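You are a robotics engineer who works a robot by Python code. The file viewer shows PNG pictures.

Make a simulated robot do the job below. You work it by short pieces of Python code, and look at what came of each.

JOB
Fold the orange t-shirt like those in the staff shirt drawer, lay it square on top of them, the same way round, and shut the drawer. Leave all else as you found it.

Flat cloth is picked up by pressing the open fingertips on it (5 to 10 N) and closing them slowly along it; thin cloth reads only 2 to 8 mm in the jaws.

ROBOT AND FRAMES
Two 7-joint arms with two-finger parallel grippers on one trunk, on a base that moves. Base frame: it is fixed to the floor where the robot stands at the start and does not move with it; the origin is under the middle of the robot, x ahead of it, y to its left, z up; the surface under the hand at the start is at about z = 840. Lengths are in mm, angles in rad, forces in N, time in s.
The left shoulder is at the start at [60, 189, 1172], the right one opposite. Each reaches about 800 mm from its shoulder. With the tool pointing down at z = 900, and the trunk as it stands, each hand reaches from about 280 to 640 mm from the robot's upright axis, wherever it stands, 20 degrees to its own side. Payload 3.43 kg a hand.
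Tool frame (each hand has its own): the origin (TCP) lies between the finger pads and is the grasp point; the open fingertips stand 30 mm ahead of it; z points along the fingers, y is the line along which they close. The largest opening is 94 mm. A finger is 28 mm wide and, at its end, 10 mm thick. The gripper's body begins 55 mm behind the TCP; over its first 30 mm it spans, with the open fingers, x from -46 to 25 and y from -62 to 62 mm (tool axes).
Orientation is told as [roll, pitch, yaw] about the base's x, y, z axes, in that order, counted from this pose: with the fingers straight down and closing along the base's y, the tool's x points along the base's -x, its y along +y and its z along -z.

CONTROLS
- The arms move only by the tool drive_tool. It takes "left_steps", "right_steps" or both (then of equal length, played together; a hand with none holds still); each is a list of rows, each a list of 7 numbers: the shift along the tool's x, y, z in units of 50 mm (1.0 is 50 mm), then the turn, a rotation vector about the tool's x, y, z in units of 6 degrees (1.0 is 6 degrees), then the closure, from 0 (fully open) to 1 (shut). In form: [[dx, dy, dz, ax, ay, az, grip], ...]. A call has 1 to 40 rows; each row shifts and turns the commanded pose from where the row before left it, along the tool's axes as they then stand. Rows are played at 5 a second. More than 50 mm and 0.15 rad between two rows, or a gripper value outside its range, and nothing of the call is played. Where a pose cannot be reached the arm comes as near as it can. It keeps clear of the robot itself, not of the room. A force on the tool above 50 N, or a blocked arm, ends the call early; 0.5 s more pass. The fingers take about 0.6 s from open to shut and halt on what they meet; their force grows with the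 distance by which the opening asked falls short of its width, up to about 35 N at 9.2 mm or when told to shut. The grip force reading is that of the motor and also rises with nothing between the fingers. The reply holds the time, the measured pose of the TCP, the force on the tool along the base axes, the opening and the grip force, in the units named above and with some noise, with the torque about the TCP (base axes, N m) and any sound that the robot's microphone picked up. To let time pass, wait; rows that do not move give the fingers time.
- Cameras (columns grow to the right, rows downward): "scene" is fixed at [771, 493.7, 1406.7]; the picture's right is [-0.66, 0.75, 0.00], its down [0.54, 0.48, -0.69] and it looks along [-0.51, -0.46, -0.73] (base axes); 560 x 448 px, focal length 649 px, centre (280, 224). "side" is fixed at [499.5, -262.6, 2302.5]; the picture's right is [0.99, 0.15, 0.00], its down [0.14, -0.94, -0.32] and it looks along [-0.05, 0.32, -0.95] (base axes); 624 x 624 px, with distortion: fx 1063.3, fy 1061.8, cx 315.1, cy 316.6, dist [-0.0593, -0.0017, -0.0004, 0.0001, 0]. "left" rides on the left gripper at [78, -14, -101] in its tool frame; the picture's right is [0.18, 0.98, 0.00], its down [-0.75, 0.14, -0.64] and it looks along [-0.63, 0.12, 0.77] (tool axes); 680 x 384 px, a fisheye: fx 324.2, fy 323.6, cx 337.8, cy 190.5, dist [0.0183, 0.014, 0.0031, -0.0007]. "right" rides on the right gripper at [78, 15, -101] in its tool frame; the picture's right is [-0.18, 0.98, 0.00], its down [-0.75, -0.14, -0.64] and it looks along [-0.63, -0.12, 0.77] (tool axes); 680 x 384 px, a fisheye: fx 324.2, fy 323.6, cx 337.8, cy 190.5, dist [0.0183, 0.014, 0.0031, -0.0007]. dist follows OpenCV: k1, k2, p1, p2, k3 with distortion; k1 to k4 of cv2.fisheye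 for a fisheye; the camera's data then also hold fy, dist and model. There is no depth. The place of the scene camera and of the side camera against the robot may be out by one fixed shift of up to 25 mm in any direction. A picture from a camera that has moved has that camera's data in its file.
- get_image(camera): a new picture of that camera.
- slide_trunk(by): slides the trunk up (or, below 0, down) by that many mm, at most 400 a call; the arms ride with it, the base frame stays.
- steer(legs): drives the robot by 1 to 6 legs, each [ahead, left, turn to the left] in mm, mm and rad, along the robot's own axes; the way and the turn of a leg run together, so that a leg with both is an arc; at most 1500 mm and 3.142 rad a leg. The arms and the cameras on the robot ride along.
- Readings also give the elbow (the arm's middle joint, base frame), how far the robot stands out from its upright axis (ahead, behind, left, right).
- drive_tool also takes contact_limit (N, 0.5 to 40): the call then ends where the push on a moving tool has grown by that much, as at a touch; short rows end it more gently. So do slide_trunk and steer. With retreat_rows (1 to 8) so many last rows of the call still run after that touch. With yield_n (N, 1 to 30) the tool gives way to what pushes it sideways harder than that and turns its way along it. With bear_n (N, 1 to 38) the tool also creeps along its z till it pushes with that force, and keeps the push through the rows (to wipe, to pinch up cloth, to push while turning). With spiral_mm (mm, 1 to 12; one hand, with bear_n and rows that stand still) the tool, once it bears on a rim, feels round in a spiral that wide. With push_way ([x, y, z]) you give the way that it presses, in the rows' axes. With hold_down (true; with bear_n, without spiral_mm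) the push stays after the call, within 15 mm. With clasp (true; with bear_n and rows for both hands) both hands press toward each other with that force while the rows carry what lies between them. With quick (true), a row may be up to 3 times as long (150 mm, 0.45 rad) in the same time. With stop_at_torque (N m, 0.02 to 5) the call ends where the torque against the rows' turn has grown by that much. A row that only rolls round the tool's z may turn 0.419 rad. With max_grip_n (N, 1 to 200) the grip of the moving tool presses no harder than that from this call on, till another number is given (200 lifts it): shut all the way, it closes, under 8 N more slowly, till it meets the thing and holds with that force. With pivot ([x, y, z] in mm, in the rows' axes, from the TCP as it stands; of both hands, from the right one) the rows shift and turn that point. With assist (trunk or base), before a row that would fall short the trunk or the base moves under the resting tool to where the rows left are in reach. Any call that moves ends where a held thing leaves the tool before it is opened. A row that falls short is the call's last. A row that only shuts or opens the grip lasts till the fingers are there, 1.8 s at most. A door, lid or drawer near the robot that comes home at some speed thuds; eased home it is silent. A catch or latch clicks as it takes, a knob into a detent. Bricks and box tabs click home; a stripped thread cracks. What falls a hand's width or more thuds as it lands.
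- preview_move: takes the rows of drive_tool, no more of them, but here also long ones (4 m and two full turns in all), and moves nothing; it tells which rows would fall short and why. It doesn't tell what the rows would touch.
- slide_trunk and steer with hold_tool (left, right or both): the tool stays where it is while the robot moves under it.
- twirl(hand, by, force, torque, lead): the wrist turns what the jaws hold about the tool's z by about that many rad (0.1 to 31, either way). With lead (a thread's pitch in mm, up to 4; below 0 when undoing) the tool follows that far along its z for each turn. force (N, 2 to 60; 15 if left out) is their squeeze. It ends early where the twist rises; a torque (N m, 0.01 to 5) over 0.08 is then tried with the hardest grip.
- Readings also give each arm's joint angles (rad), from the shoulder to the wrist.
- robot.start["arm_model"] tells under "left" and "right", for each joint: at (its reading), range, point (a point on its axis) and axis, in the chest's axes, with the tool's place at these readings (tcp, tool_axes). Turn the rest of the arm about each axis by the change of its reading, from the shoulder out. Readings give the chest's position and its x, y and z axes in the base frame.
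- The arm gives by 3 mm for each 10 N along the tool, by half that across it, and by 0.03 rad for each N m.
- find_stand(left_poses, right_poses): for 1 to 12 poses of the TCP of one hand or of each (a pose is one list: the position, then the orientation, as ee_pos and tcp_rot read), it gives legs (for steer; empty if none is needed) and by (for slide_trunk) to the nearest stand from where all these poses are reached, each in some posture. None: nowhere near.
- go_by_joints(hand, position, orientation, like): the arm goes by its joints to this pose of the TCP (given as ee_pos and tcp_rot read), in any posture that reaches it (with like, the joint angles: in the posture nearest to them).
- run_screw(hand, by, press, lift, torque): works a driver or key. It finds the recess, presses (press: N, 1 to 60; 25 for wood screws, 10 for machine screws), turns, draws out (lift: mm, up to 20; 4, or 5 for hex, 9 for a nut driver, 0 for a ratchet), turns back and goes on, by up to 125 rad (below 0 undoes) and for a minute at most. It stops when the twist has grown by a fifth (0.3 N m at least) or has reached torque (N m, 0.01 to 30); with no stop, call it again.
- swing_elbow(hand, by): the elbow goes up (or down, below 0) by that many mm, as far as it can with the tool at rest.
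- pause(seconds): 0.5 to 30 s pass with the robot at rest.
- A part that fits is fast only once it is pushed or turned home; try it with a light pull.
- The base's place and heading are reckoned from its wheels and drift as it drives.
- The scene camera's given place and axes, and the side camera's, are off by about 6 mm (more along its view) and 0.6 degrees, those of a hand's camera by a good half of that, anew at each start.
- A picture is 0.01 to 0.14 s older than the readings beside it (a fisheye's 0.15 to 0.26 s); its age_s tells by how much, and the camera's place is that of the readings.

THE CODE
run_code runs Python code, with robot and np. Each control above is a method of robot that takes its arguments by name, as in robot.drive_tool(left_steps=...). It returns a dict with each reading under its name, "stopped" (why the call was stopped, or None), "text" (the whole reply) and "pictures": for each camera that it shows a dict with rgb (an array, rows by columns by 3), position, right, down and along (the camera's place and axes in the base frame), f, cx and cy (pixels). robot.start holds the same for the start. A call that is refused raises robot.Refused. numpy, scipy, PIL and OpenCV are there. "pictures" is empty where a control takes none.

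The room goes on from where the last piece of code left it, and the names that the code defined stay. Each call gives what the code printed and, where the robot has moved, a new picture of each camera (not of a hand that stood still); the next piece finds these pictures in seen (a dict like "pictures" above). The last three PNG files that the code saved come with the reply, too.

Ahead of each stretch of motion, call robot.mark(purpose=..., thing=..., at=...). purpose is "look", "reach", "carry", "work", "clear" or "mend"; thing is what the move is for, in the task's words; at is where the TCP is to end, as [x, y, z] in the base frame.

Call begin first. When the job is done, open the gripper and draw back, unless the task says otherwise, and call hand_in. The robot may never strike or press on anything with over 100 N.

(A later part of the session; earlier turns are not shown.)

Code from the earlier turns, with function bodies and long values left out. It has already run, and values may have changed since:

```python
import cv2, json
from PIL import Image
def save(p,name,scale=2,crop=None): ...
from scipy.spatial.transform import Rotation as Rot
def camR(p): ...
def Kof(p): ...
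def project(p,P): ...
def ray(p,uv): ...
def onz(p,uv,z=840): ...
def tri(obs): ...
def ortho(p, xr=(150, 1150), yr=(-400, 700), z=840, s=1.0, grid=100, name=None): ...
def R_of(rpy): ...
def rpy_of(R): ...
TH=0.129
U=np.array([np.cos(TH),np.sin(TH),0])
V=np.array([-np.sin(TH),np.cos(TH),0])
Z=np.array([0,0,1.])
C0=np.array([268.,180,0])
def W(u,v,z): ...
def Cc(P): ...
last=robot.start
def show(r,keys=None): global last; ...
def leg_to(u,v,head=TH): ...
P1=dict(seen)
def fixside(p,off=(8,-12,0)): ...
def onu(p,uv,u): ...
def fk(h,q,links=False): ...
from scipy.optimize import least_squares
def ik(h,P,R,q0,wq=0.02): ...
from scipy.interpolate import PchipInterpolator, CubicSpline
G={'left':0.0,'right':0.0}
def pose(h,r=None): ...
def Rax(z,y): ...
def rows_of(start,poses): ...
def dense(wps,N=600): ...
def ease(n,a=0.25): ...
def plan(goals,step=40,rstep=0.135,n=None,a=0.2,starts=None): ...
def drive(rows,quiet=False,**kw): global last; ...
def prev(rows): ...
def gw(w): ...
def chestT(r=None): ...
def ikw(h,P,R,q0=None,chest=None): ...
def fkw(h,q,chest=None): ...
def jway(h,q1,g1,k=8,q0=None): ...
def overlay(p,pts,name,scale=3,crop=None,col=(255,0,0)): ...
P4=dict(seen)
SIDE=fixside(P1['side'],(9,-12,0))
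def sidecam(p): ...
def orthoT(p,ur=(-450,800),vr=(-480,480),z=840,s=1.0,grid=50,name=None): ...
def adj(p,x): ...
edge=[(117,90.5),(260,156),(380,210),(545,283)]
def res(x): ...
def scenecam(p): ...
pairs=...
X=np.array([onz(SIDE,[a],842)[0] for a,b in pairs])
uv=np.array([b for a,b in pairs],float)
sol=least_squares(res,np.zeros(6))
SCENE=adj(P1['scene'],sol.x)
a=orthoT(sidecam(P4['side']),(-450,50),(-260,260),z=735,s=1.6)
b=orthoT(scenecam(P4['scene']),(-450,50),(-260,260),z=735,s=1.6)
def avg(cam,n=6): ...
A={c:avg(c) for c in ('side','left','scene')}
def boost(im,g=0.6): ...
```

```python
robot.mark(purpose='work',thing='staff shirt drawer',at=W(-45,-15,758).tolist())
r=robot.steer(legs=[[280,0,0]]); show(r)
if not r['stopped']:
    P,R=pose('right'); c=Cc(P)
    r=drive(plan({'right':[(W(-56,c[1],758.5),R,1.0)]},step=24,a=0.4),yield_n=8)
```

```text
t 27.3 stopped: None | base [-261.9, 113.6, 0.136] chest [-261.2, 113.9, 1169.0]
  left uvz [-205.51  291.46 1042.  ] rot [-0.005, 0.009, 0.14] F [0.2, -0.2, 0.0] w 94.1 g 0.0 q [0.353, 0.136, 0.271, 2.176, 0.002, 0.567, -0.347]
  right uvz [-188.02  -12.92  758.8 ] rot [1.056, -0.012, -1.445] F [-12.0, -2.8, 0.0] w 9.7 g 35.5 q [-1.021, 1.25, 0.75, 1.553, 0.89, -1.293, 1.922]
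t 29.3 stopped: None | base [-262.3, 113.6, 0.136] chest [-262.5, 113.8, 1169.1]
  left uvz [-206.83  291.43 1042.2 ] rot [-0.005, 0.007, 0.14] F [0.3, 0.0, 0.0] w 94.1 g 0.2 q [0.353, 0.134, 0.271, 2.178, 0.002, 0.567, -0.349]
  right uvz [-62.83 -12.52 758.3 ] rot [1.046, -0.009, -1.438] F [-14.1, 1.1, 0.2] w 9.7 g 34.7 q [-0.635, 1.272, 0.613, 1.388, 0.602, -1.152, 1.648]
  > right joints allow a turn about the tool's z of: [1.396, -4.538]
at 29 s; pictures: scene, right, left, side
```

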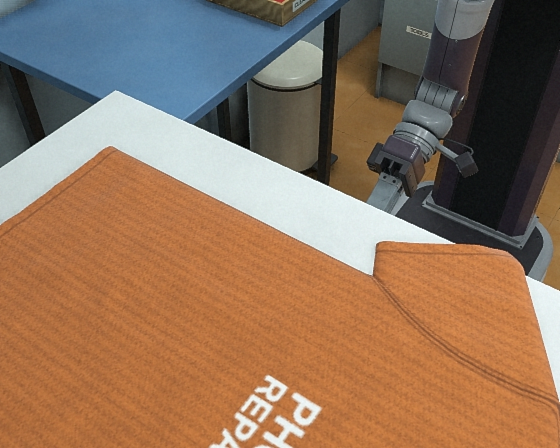

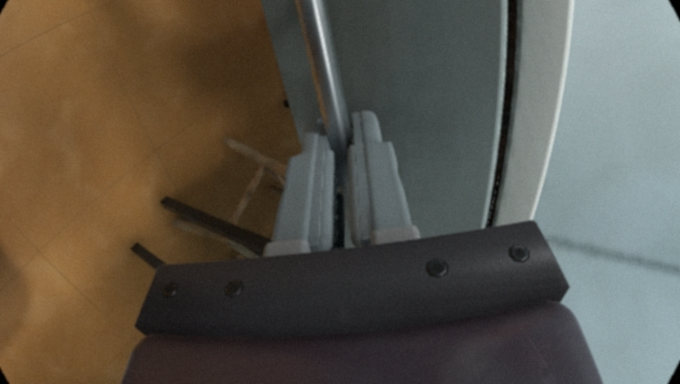

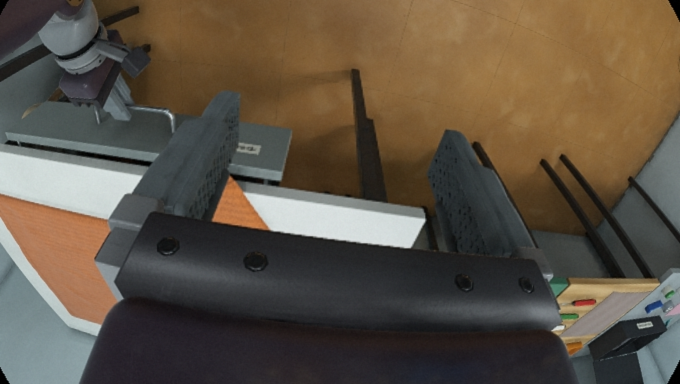

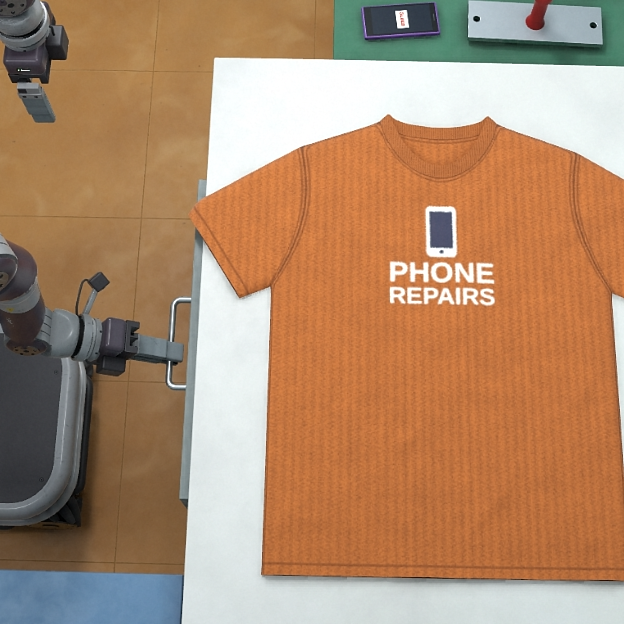

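```python
P,R=pose('right')
r=drive(plan({'right':[(P+U*25,R,1.0)]},n=5,a=0),contact_limit=10)
def Rdown(xdir,tilt=0.):
    "tool pointing down, leaning so that it points ahead (+u) by tilt; xdir: where the camera side (tool x) lies, in table axes"
    z=np.array([np.sin(tilt),0,-np.cos(tilt)]); x=np.array(xdir,float); x-=z*(x@z); x/=np.linalg.norm(x)
    return Rax(z,np.cross(z,x))
RL=Rdown([0,1,0]); RR=Rdown([0,-1,0])
def chest_at(d,v=0,z=1170,head=TH): return W(-d,v,z),Rot.from_euler('z',head).as_matrix()
for d in (260,290):
  for nm,u,z,t in [('grip',216,870,0),('peak',330,1150,0),('end',25,885,.35),('grip2',305,872,0),('peak2',45,1140,0)]:
    ql,e1,e2=ikw('left',W(u,295,z),Rdown([0,1,0],t),np.array([.35,.5,.4,1.8,0,.6,-2]),chest_at(d))
    qr,e3,e4=ikw('right',W(u,-334,z),Rdown([0,-1,0],t),np.array([.35,.5,.4,1.8,0,.6,-2]),chest_at(d))
    print(d,nm,ql,round(e1,1),qr,round(e3,1))
```

```text
t 31.1 stopped: stopped in row 5 (right hand): the force on the tool changed by as much as was asked; the commanded pose now lies on the row's line, as far along as the tool got | base [-262.0, 113.6, 0.136] chest [-261.6, 114.1, 1169.2]
  left uvz [-205.59  291.67 1042.1 ] rot [-0.005, 0.009, 0.14] F [0.2, -0.1, -0.2] w 94.1 g 0.0 q [0.351, 0.134, 0.271, 2.178, 0.002, 0.567, -0.347]
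  right uvz [-44.45 -12.28 758.  ] rot [1.043, -0.007, -1.438] F [-5.1, 4.6, -1.9] w 9.7 g 35.6 q [-0.6, 1.283, 0.59, 1.353, 0.578, -1.114, 1.618]
  > right joints allow a turn about the tool's z of: [1.396, -4.538]
  > heard: thud
  > stopped in row 5 (right hand): the force on the tool changed by as much as was asked; the commanded pose now lies on the row's line, as far along as the tool got
260 grip [ 0.25  0.84  0.36  1.48  0.    0.46 -1.82] 0.0 [ 0.33  0.87  0.34  1.43 -0.    0.5  -1.9 ] 0.0
260 peak [ 0.2   0.75 -0.22  1.43  0.    0.95 -1.77] 21.8 [ 0.27  0.77 -0.21  1.4  -0.    0.95 -1.84] 23.0
260 end [ 0.6   0.36  0.82  2.19 -0.38 -0.55 -1.81] 0.0 [ 0.75  0.44  0.7   2.18 -0.51 -0.49 -1.83] 0.0
260 grip2 [ 0.21  1.13  0.16  1.09  0.    0.76 -1.78] 0.0 [ 0.28  1.17  0.13  1.04 -0.    0.8  -1.85] 0.0
260 peak2 [ 0.41 -0.11  0.21  2.13  0.    0.91 -1.98] 0.0 [ 0.53 -0.06  0.21  2.07 -0.    0.92 -2.1 ] 0.0
290 grip [ 0.23  0.93  0.3   1.36  0.    0.55 -1.81] 0.0 [ 0.31  0.96  0.28  1.32 -0.    0.59 -1.88] 0.0
290 peak [ 0.19  0.81 -0.22  1.33  0.    0.95 -1.76] 26.0 [ 0.25  0.83 -0.21  1.3  -0.    0.95 -1.82] 27.3
290 end [ 0.52  0.4   0.74  2.15 -0.37 -0.49 -1.73] 0.0 [ 0.66  0.48  0.63  2.14 -0.51 -0.44 -1.73] 0.0
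290 grip2 [ 0.2   1.28  0.06  0.91  0.    0.89 -1.77] 0.0 [ 0.26  1.33  0.03  0.85 -0.    0.94 -1.83] 0.0
290 peak2 [ 0.37 -0.02  0.21  2.03  0.    0.93 -1.94] 0.0 [ 0.48  0.02  0.2   1.97 -0.    0.94 -2.05] 0.0
at 31 s; pictures: scene, right, side
```

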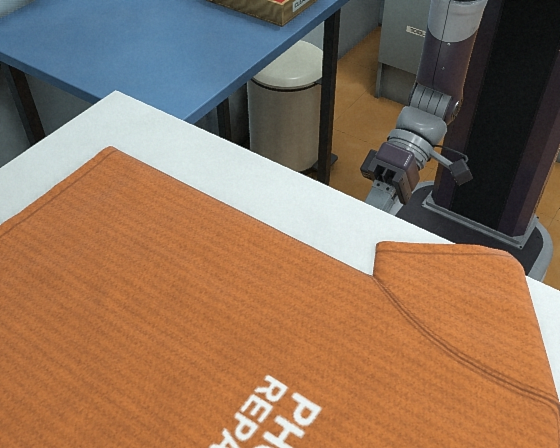

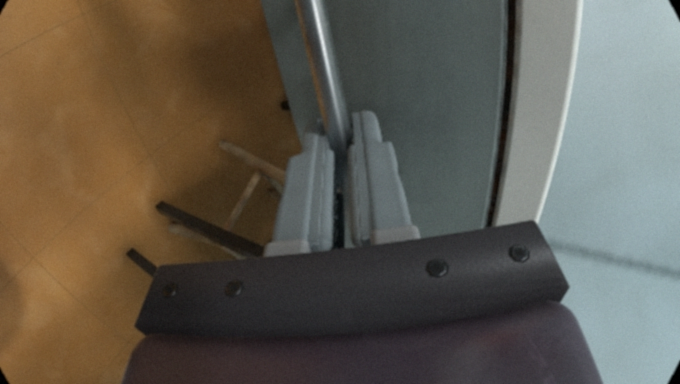

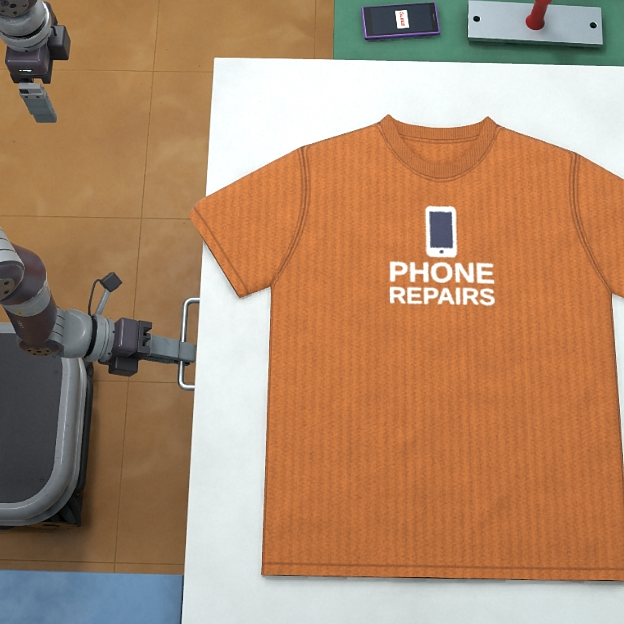

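```python
for zc in (1260,1300):
  d=255
  for nm,u,z,t in [('grip',216,870,0),('peak',330,1150,0),('end',25,885,.35),('grip2',305,872,0),('peak2',45,1150,0)]:
    ql,e1,e2=ikw('left',W(u,295,z),Rdown([0,1,0],t),np.array([.35,.5,.4,1.8,0,.6,-2]),chest_at(d,z=zc))
    qr,e3,e4=ikw('right',W(u,-334,z),Rdown([0,-1,0],t),np.array([.35,.5,.4,1.8,0,.6,-2]),chest_at(d,z=zc))
    print(zc,nm,ql,round(e1,1),qr,round(e3,1))
print(Cc(last['chest position']))
D1=255; dnow=-Cc(last['chest position'])[0]; uh=216-(dnow-D1)
P,R=pose('right'); Pb=P-R[:,2]*55
qb,_,_=ikw('right',Pb,R)
qh,e,_=ikw('right',W(uh,-334,925),RR,np.array([.35,.5,.4,1.8,0,.6,-2])); print(qb,qh,e)
G['right']=gw(40)
wpR=[(Pb,R,gw(40))]+[(p,r_,gw(40+16*(i+1)/10)) for i,(p,r_,g) in enumerate(jway('right',qh,0,k=10,q0=qb))]; wpR[-1]=(W(uh,-334,925),RR,gw(56))
G['right']=1.0
for p,r_,g in wpR: print(Cc(p),'tip',Cc(p+r_[:,2]*30),'cam',Cc(p+r_@np.array([78,15,-101])))
```

```text
1260 grip [ 0.25  1.08  0.38  1.33  0.    0.34 -1.83] 0.0 [ 0.34  1.11  0.35  1.3  -0.    0.38 -1.91] 0.0
1260 peak [ 0.2   0.93 -0.22  1.38  0.    0.95 -1.77] 9.6 [ 0.27  0.95 -0.21  1.35 -0.    0.95 -1.84] 11.0
1260 end [ 0.62  0.65  0.99  1.88 -0.32 -0.69 -1.91] 0.0 [ 0.76  0.7   0.88  1.88 -0.42 -0.62 -1.96] 0.0
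1260 grip2 [ 0.21  1.38  0.14  0.95  0.    0.68 -1.78] 0.0 [ 0.28  1.42  0.11  0.9  -0.    0.72 -1.85] 0.0
1260 peak2 [ 0.42 -0.01  0.34  2.21  0.    0.6  -1.99] 0.0 [ 0.54  0.04  0.33  2.15 -0.    0.62 -2.11] 0.0
1300 grip [ 0.25  1.22  0.36  1.24  0.    0.32 -1.83] 0.0 [ 0.34  1.24  0.33  1.21 -0.    0.36 -1.91] 0.0
1300 peak [ 0.2   1.02 -0.22  1.33  0.    0.95 -1.77] 5.3 [ 0.27  1.04 -0.21  1.3  -0.    0.95 -1.84] 6.8
1300 end [ 0.62  0.81  0.99  1.75 -0.3  -0.73 -1.93] 0.0 [ 0.76  0.85  0.9   1.75 -0.4  -0.65 -1.98] 0.0
1300 grip2 [ 0.21  1.53  0.09  0.84  0.    0.68 -1.78] 0.0 [ 0.28  1.58  0.05  0.78 -0.    0.73 -1.85] 0.0
1300 peak2 [ 0.42  0.07  0.41  2.21  0.    0.45 -1.99] 0.0 [ 0.54  0.11  0.4   2.15 -0.    0.48 -2.11] 0.0
[-533.68    2.78 1169.2 ]
[-0.7   1.15  0.67  1.52  0.64 -1.2   1.71] [ 0.35  0.73  0.32  1.52  0.    0.58 -1.92] 8.161772142034508e-05
[-91.97 -12.27 785.7 ] tip [-66.05 -12.28 770.59] cam [-171.96   65.87  848.98]
[-69.3  -25.88 781.69] tip [-45.42 -26.56 763.54] cam [-153.45   55.34  834.89]
[-49.   -43.05 782.4 ] tip [-27.38 -43.97 761.61] cam [-141.8    33.04  828.3 ]
[-31.62 -64.52 787.65] tip [-12.41 -65.39 764.63] cam [-134.85   -1.27  830.71]
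[-17.95 -90.81 797.14] tip [ -1.21 -91.46 772.26] cam [-129.94  -47.01  842.41]
[  -8.87 -122.11  810.5 ] tip [   5.32 -122.51  784.07] cam [-124.64 -102.49  862.68]
[  -5.36 -158.25  827.33] tip [   6.22 -158.43  799.66] cam [-117.32 -164.96  890.02]
[  -8.31 -198.66  847.34] tip [   0.56 -198.69  818.68] cam [-107.53 -230.82  922.38]
[ -18.52 -242.37  870.32] tip [ -12.47 -242.34  840.94] cam [ -96.15 -296.23  957.41]
[ -36.56 -288.02  896.2 ] tip [ -33.46 -288.02  866.36] cam [ -85.23 -357.56  992.67]
[ -62.68 -334.    925.  ] tip [ -62.68 -334.    895.  ] cam [ -77.68 -412.   1026.  ]
at 31 s; pictures: none, as the robot has not moved
```

```python
qm,e,_=ikw('right',W(-125,-90,890),Rdown([-.6,.8,0],0.25),np.array([-.4,.7,.5,1.7,0.1,.1,0.4])); print(qm,e)
qs=PchipInterpolator([0,0.42,1],[qb,qm,qh])(np.linspace(0,1,13)[1:])
wpR=[(Pb,R,gw(40))]+[(*fkw('right',q),gw(40+16*(i+1)/12)) for i,q in enumerate(qs)]; wpR[-1]=(W(uh,-334,925),RR,gw(56))
for p,r_,g in wpR: print(Cc(p),'tip',Cc(p+r_[:,2]*30),'cam',Cc(p+r_@np.array([78,15,-101])))
G['right']=gw(40)
rows=plan({'right':wpR,'left':[(W(uh,295,925),RL,gw(56))]},rstep=0.147,a=0.08)
G['right']=1.0
rows['right']=[[0,0,0,0,0,0,gw(40)]]+rows['right']; rows['left']=[[0,0,0,0,0,0,0.]]+rows['left']
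print(len(rows['right'])); prev({h:w[:40] for h,w in rows.items()})
```

```text
[-0.31  0.6   0.43  1.98  0.61 -0.13  0.64] 0.00016112938901546002
[-91.97 -12.27 785.7 ] tip [-66.05 -12.28 770.59] cam [-171.96   65.87  848.98]
[-87.33 -26.73 808.43] tip [-64.91 -28.41 788.57] cam [-153.83   57.76  878.77]
[-91.52 -41.63 836.01] tip [-73.02 -43.82 812.5 ] cam [-149.09   44.94  911.51]
[-101.64  -56.87  862.43] tip [-87.05 -58.69 836.27] cam [-155.37   28.14  942.4 ]
[-113.87  -72.53  882.11] tip [-102.95  -73.5   854.18] cam [-168.12    7.64  966.6 ]
[-124.66  -89.27  890.01] tip [-117.11  -89.3   860.97] cam [-182.16  -16.98  979.33]
[-131.48 -106.33  891.54] tip [-126.9  -105.27  861.91] cam [-194.83  -46.78  986.14]
[-132.79 -124.26  896.22] tip [-130.58 -121.94  866.39] cam [-204.1   -84.85  995.58]
[-128.35 -146.67  902.58] tip [-127.87 -143.33  872.77] cam [-205.76 -134.19 1004.37]
[-118.34 -176.64  909.22] tip [-118.95 -172.84  879.47] cam [-195.49 -195.15 1010.29]
[-103.29 -216.69  915.18] tip [-104.36 -213.2   885.4 ] cam [-170.08 -265.19 1013.66]
[ -84.18 -268.72  920.23] tip [ -85.05 -266.48  890.33] cam [-129.31 -339.44 1017.56]
[ -62.68 -334.    925.  ] tip [ -62.68 -334.    895.  ] cam [ -77.68 -412.   1026.  ]
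29
every row is in reach
at 31 s; pictures: scene, side
```

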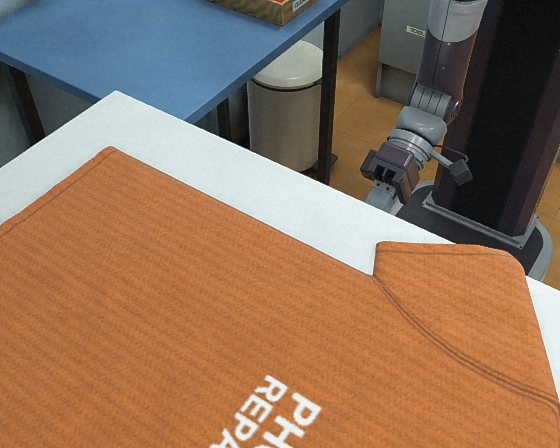

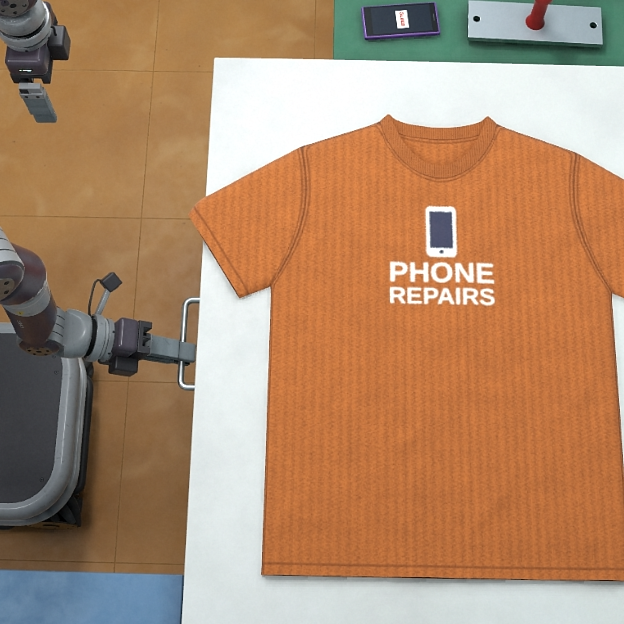

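```python
robot.mark(purpose='reach',thing='orange t-shirt, near fold line at shoulder and hem',at=W(216,-334,872).tolist())
r=drive(rows)
if not r['stopped']:
    r=robot.steer(legs=[[dnow-D1,-3,-0.003]]); show(r)
```

```text
t 39.5 stopped: None | base [-262.3, 113.6, 0.136] chest [-259.8, 112.7, 1165.4]
  left uvz [-63.63 293.02 926.5 ] rot [-0.005, 0.0, -1.445] F [0.0, 0.0, 0.1] w 55.9 g 0.1 q [0.241, 0.744, 0.194, 1.672, -0.002, 0.534, -1.817]
  right uvz [ -65.   -334.72  926.6 ] rot [-0.012, 0.007, 1.691] F [0.2, -0.1, 0.1] w 54.7 g 0.0 q [0.351, 0.515, 0.689, 1.293, -0.003, 0.628, -1.906]
  > left joints allow a turn about the tool's z of: [1.047, -4.712]
  > right joints allow a turn about the tool's z of: [4.887, -1.047]
t 42.0 stopped: None | base [17.6, 148.1, 0.127] chest [22.4, 148.0, 1165.3]
  left uvz [221.81 290.48 926.2 ] rot [-0.003, 0.0, -1.451] F [-0.2, -0.2, 0.0] w 55.9 g 0.1 q [0.243, 0.744, 0.194, 1.674, 0.0, 0.531, -1.82]
  right uvz [ 217.74 -337.92  926.1 ] rot [-0.013, 0.007, 1.686] F [-0.3, -0.3, 0.1] w 54.7 g 0.1 q [0.351, 0.517, 0.688, 1.292, -0.003, 0.628, -1.906]
at 42 s; pictures: scene, right, left, side
```

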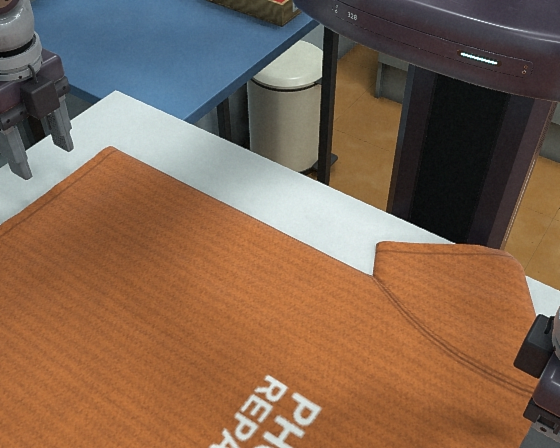

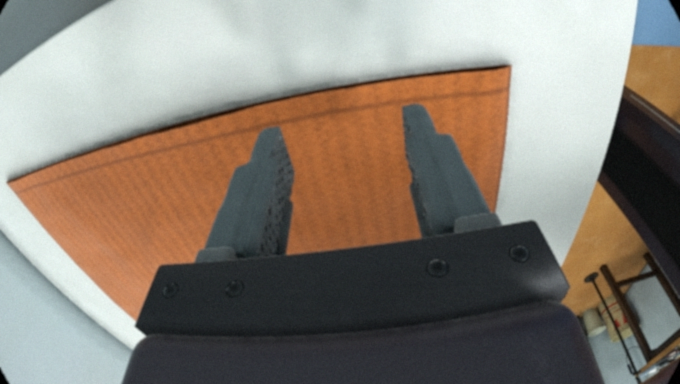

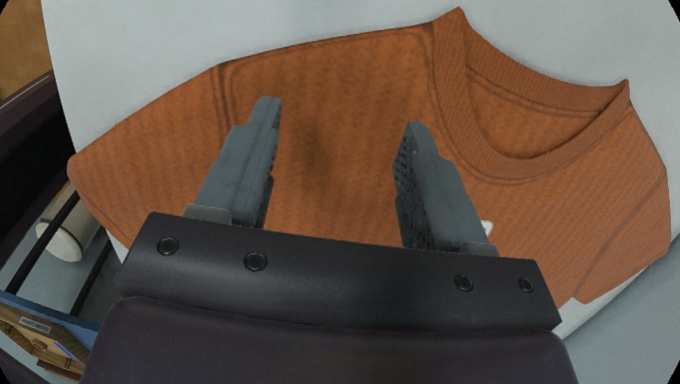

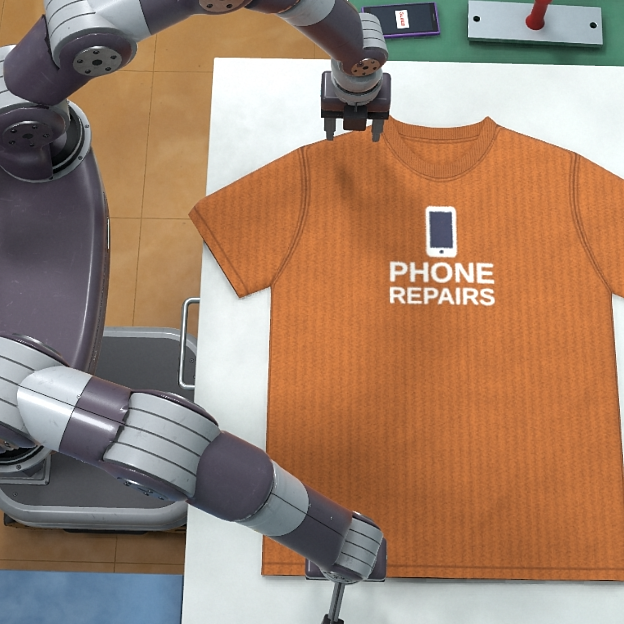

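```python
P5=dict(seen)
a=orthoT(P5['left'],(0,460),(150,420),z=843,s=2.5)
b=orthoT(P5['right'],(0,460),(-430,-160),z=843,s=2.5)
Image.fromarray(np.vstack([a,b])).save('a.png')
def tipsof(h,r=None):
    r=r or last; P,R=pose(h,r); w=r[h+'_width']/2
    return [P+R@np.array([x,y,30]) for x in (-14,14) for y in (-w-10,-w,w,w+10)]
overlay(sidecam(P5['side']),tipsof('left')+tipsof('right'),'b.png',6,(280,60,440,180))
overlay(P5['left'],tipsof('left'),'c.png',2)
```

```text
at 42 s; pictures: a.png, b.png, c.png
```

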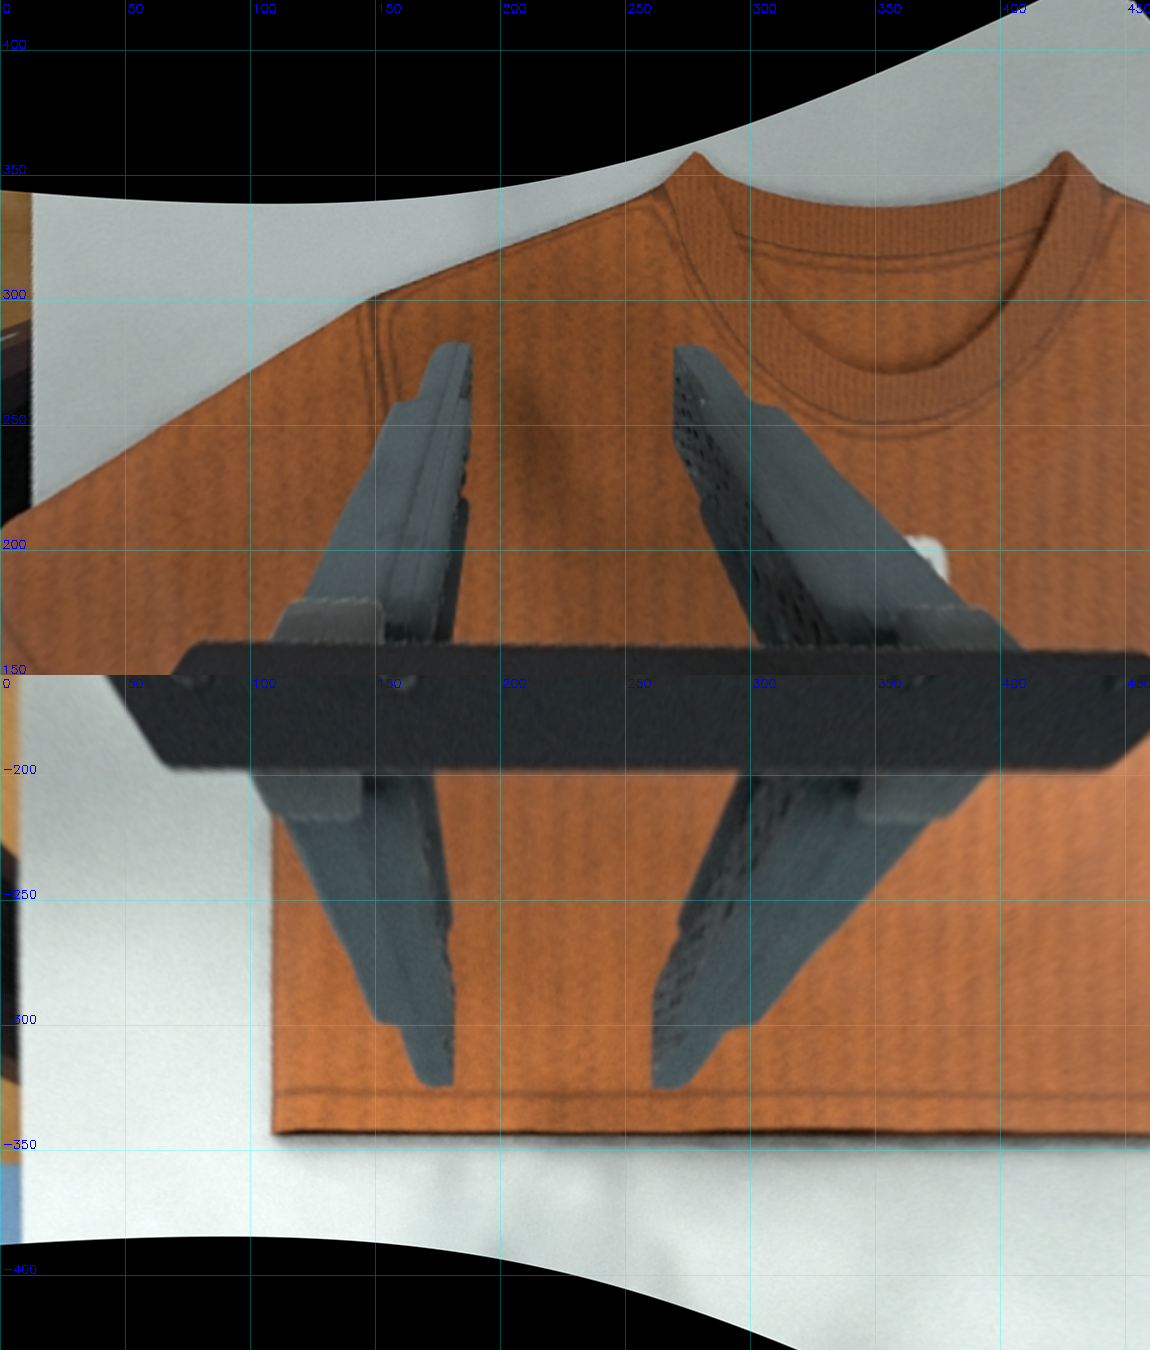

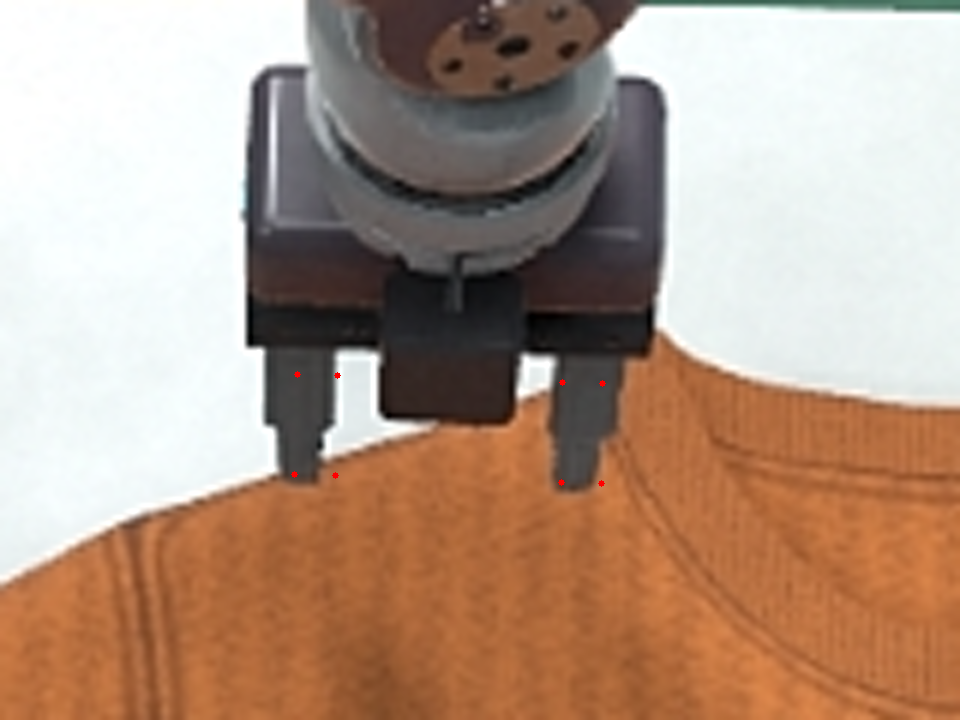

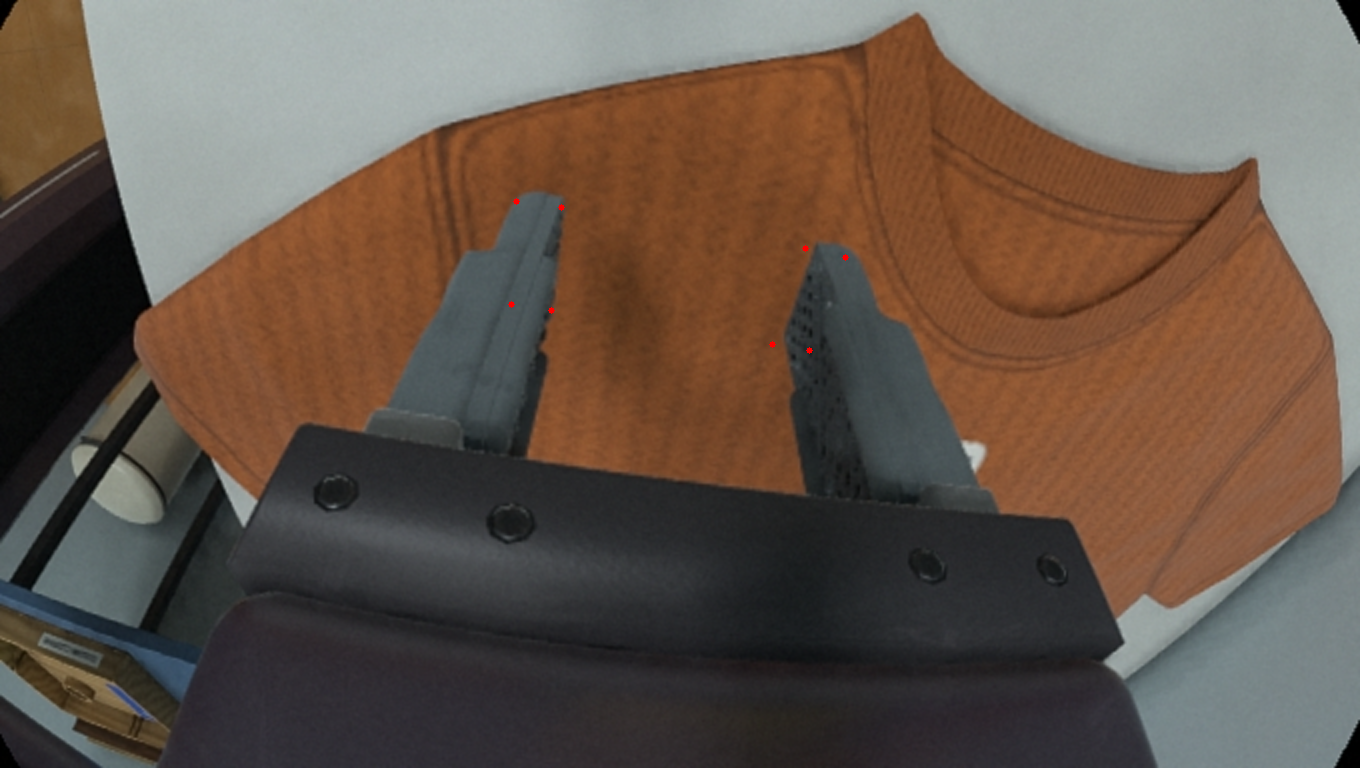

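```python
rows=plan({'left':[(W(218,299,880),RL,gw(56))],'right':[(W(216,-325,880),RR,gw(56))]},step=18)
r=drive(rows)
still=lambda g,n:[[0,0,0,0,0,0,float(g)] for i in range(n)]
r=drive({'left':still(gw(56),6),'right':still(gw(56),6)},bear_n=7)
```

```text
t 43.1 stopped: None | base [17.6, 148.1, 0.127] chest [21.9, 148.2, 1165.3]
  left uvz [217.17 299.05 880.6 ] rot [-0.005, -0.002, -1.44] F [0.1, -0.1, 0.2] w 55.9 g 0.2 q [0.265, 0.841, 0.232, 1.627, 0.0, 0.445, -1.834]
  right uvz [ 215.38 -325.01  880.2 ] rot [0.0, 0.0, 1.702] F [-0.2, 0.5, 0.2] w 54.7 g 0.0 q [0.325, 0.618, 0.719, 1.251, 0.003, 0.552, -1.901]
  > left joints allow a turn about the tool's z of: [1.047, -4.712]
  > right joints allow a turn about the tool's z of: [4.887, -1.047]
t 44.6 stopped: None | base [17.6, 148.1, 0.127] chest [20.3, 148.3, 1165.7]
  left uvz [217.37 299.02 869.2 ] rot [-0.003, 0.0, -1.44] F [0.4, -0.2, 6.4] w 55.9 g 0.0 q [0.264, 0.873, 0.239, 1.606, 0.0, 0.426, -1.833]
  right uvz [ 215.37 -325.11  871.2 ] rot [-0.004, 0.002, 1.7] F [0.3, 0.3, 8.0] w 54.7 g 0.0 q [0.325, 0.646, 0.721, 1.234, 0.0, 0.538, -1.897]
  > left joints allow a turn about the tool's z of: [1.047, -4.712]
  > right joints allow a turn about the tool's z of: [4.887, -1.047]
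at 45 s; pictures: scene, right, left, side
```

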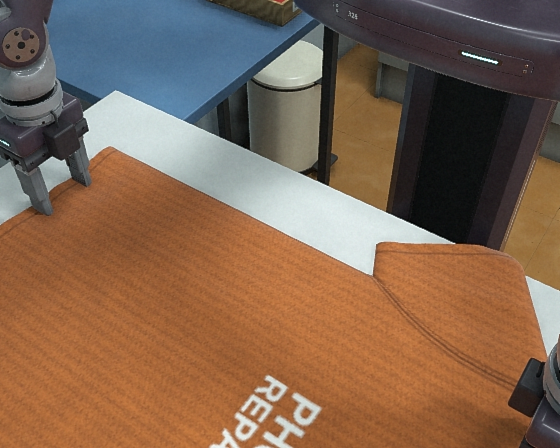

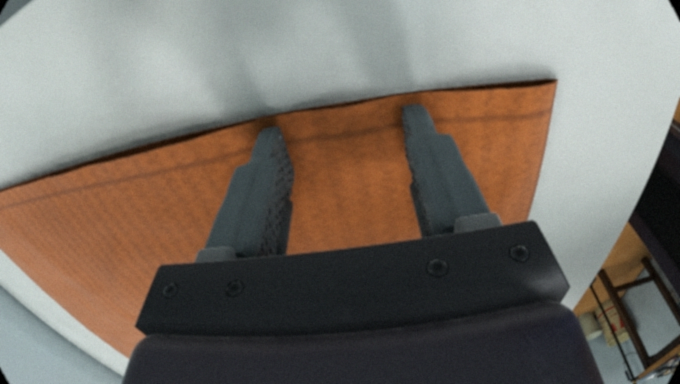

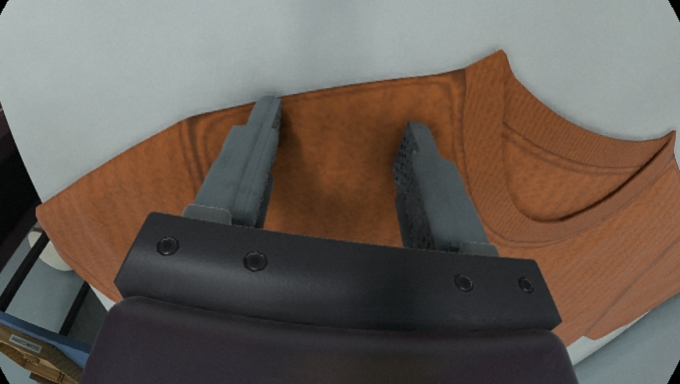

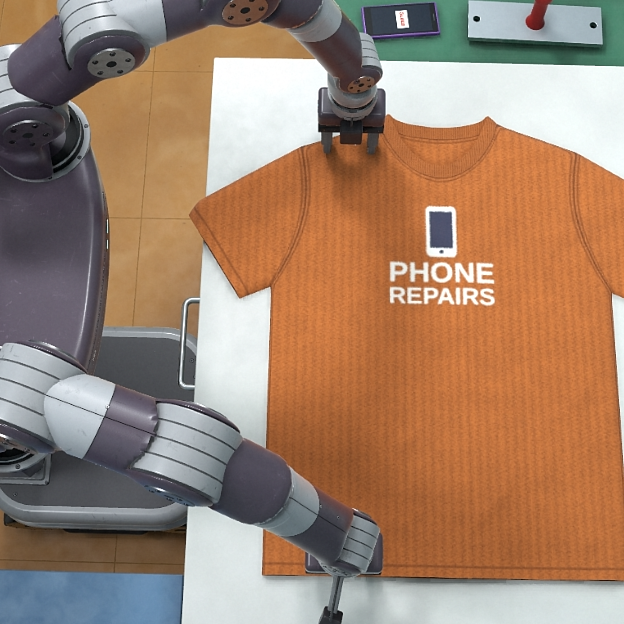

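```python
def pinch(hands,w0,n=7,bear=7):
    ws=list(np.linspace(w0,0,n+1)[1:])
    rows={h:[[0,0,0,0,0,0,float(gw(w))] for w in ws]+[[0,0,0,0,0,0,1.0]] for h in hands}
    return drive(rows,bear_n=bear)
robot.mark(purpose='work',thing='orange t-shirt, fold the near side under',at=W(216,-325,871).tolist())
r=pinch(('left','right'),56)
```

```text
t 52.4 stopped: None | base [17.6, 148.1, 0.127] chest [20.1, 148.2, 1165.5]
  left uvz [217.66 298.88 869.2 ] rot [0.0, 0.0, -1.442] F [-0.3, 0.2, 6.8] w 5.3 g 28.5 q [0.264, 0.871, 0.241, 1.606, 0.002, 0.424, -1.836]
  right uvz [ 215.78 -325.06  871.2 ] rot [0.0, 0.002, 1.702] F [0.1, 0.3, 6.7] w 8.7 g 3.9 q [0.323, 0.649, 0.717, 1.23, -0.003, 0.543, -1.894]
  > left joints allow a turn about the tool's z of: [1.047, -4.712]
  > right joints allow a turn about the tool's z of: [4.887, -1.047]
at 52 s; pictures: scene, right, left, side
```

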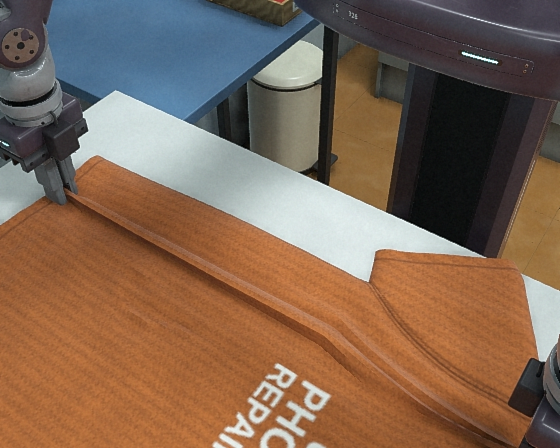

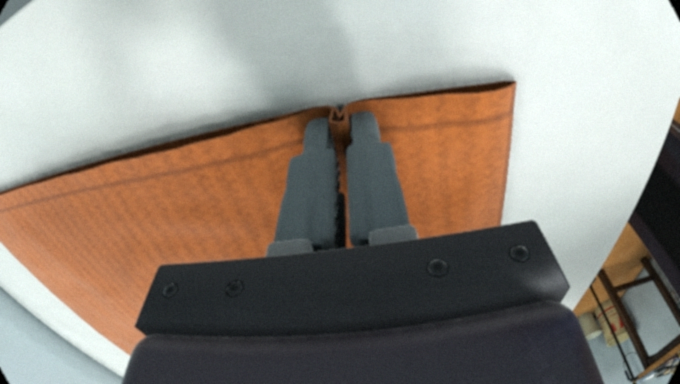

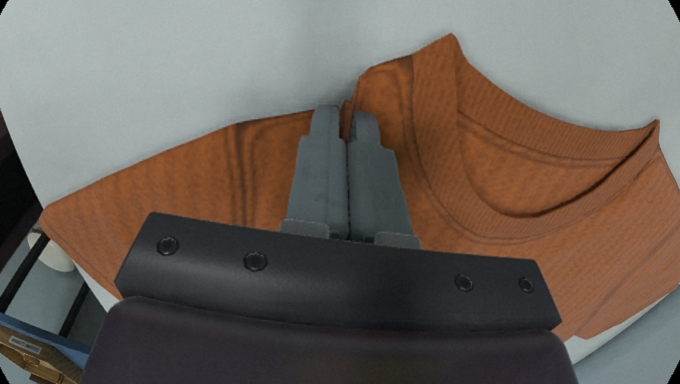

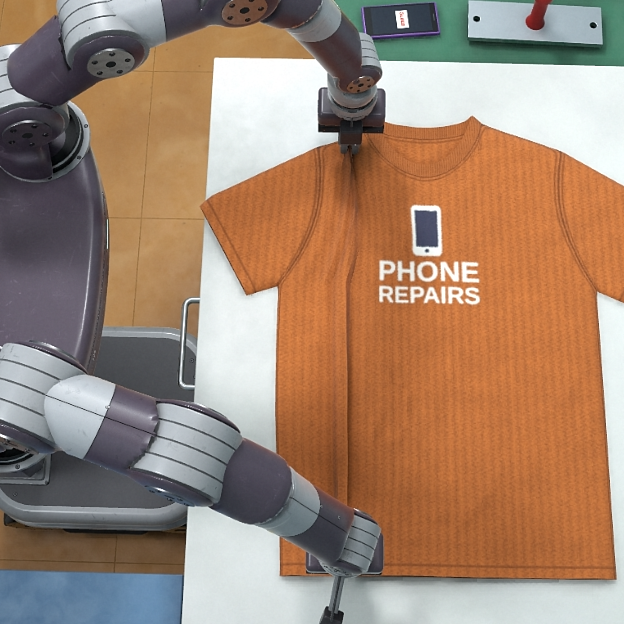

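```python
r=robot.get_image(camera='right'); print(r['text'])
save(r['pictures']['right'],'a.png',8,(270,70,420,170))
save(seen['left'],'b.png',8,(270,50,420,170))
```

```text
taken
at 52 s; pictures: a.png, b.png
```

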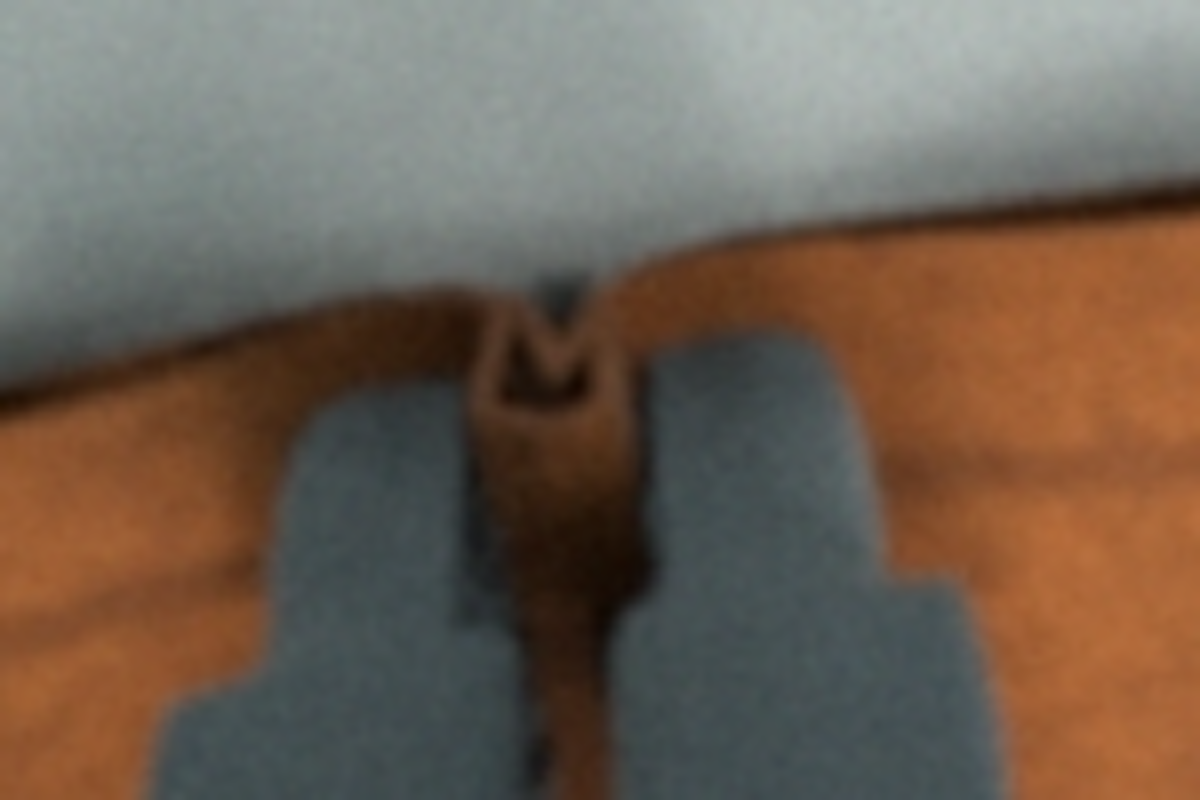

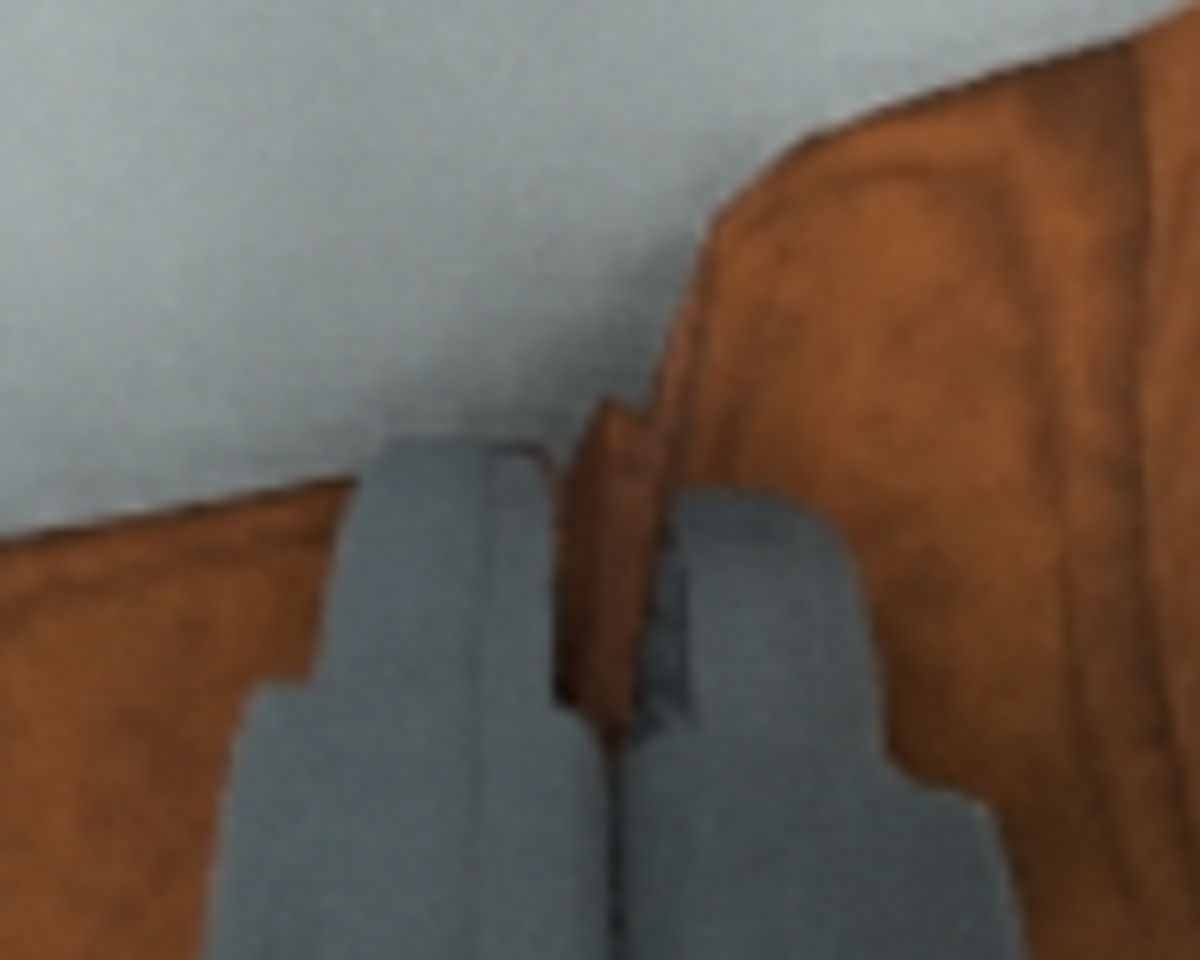

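```python
r=drive({'left':still(1,3),'right':still(1,3)})
```

```text
t 53.1 stopped: None | base [17.6, 148.1, 0.127] chest [20.1, 148.2, 1165.5]
  left uvz [217.66 298.88 869.2 ] rot [0.0, 0.0, -1.442] F [-0.3, 0.6, 6.7] w 5.3 g 28.7 q [0.264, 0.871, 0.241, 1.606, 0.002, 0.422, -1.836]
  right uvz [ 215.78 -325.06  871.2 ] rot [0.0, 0.002, 1.702] F [0.1, 0.3, 6.5] w 8.7 g 3.6 q [0.323, 0.649, 0.717, 1.23, -0.003, 0.543, -1.894]
  > left joints allow a turn about the tool's z of: [1.047, -4.712]
  > right joints allow a turn about the tool's z of: [4.887, -1.047]
at 53 s; pictures: scene, side
```

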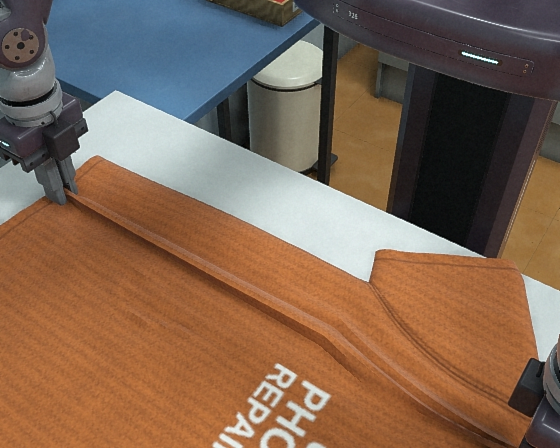

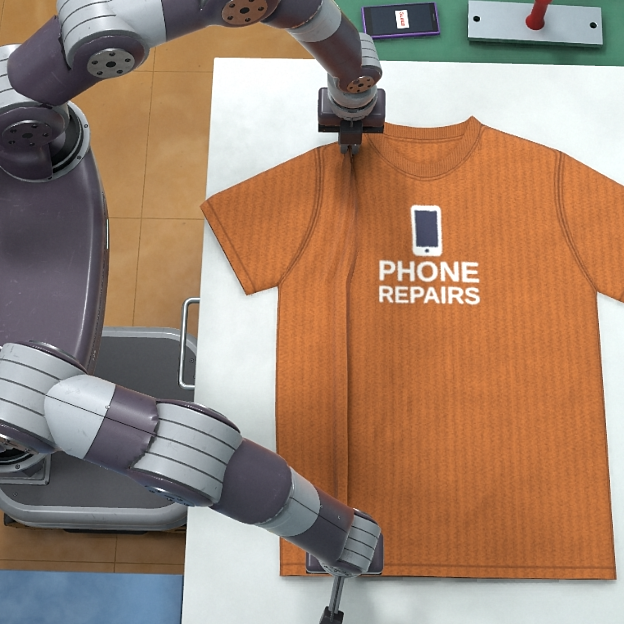

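```python
r=drive({'right':still(1,3)},max_grip_n=34)
```

```text
t 53.8 stopped: None | base [17.6, 148.1, 0.127] chest [20.1, 148.2, 1165.5]
  left uvz [217.66 298.88 869.2 ] rot [0.0, 0.0, -1.442] F [-0.3, 0.3, 7.1] w 5.3 g 28.9 q [0.264, 0.871, 0.241, 1.606, 0.002, 0.422, -1.836]
  right uvz [ 215.78 -325.06  871.2 ] rot [0.0, 0.002, 1.702] F [0.0, 0.3, 6.8] w 8.7 g 4.2 q [0.323, 0.649, 0.717, 1.23, -0.003, 0.543, -1.894]
  > right joints allow a turn about the tool's z of: [4.887, -1.047]
at 54 s; pictures: scene, side
```

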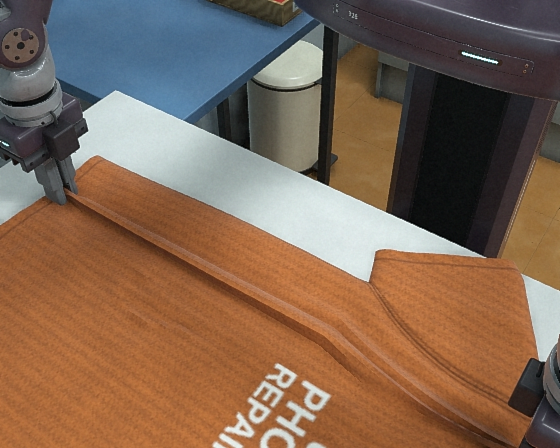

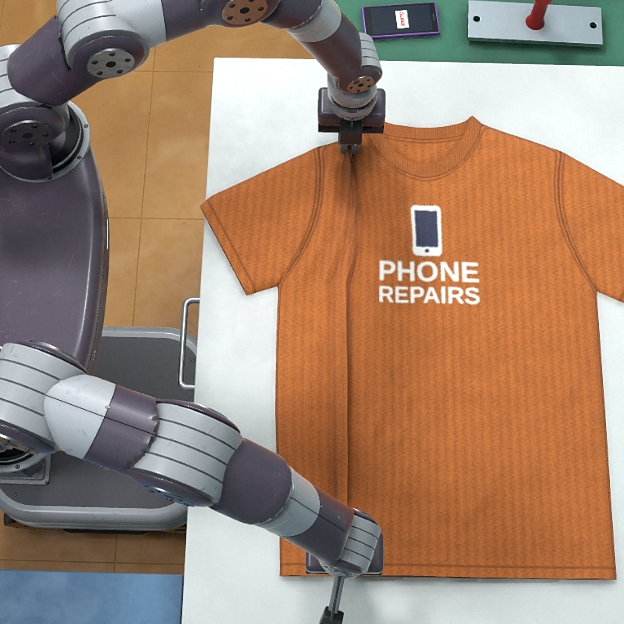

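```python
robot.mark(purpose='mend',thing='grip on the hem of the orange t-shirt',at=W(216,-325,871).tolist())
r=drive({'right':still(gw(18),1)+still(1,3)},max_grip_n=200)
```

```text
t 55.8 stopped: None | base [17.6, 148.1, 0.127] chest [20.9, 147.9, 1165.6]
  left uvz [217.76 298.87 869.2 ] rot [0.0, -0.002, -1.442] F [0.1, -0.5, 6.9] w 5.3 g 28.3 q [0.265, 0.869, 0.241, 1.607, 0.005, 0.422, -1.84]
  right uvz [ 216.17 -325.11  871.5 ] rot [0.004, 0.002, 1.7] F [0.4, 0.0, 2.5] w 3.7 g 29.7 q [0.323, 0.649, 0.716, 1.232, -0.003, 0.546, -1.892]
  > right joints allow a turn about the tool's z of: [4.887, -1.047]
at 56 s; pictures: scene, right, side
```

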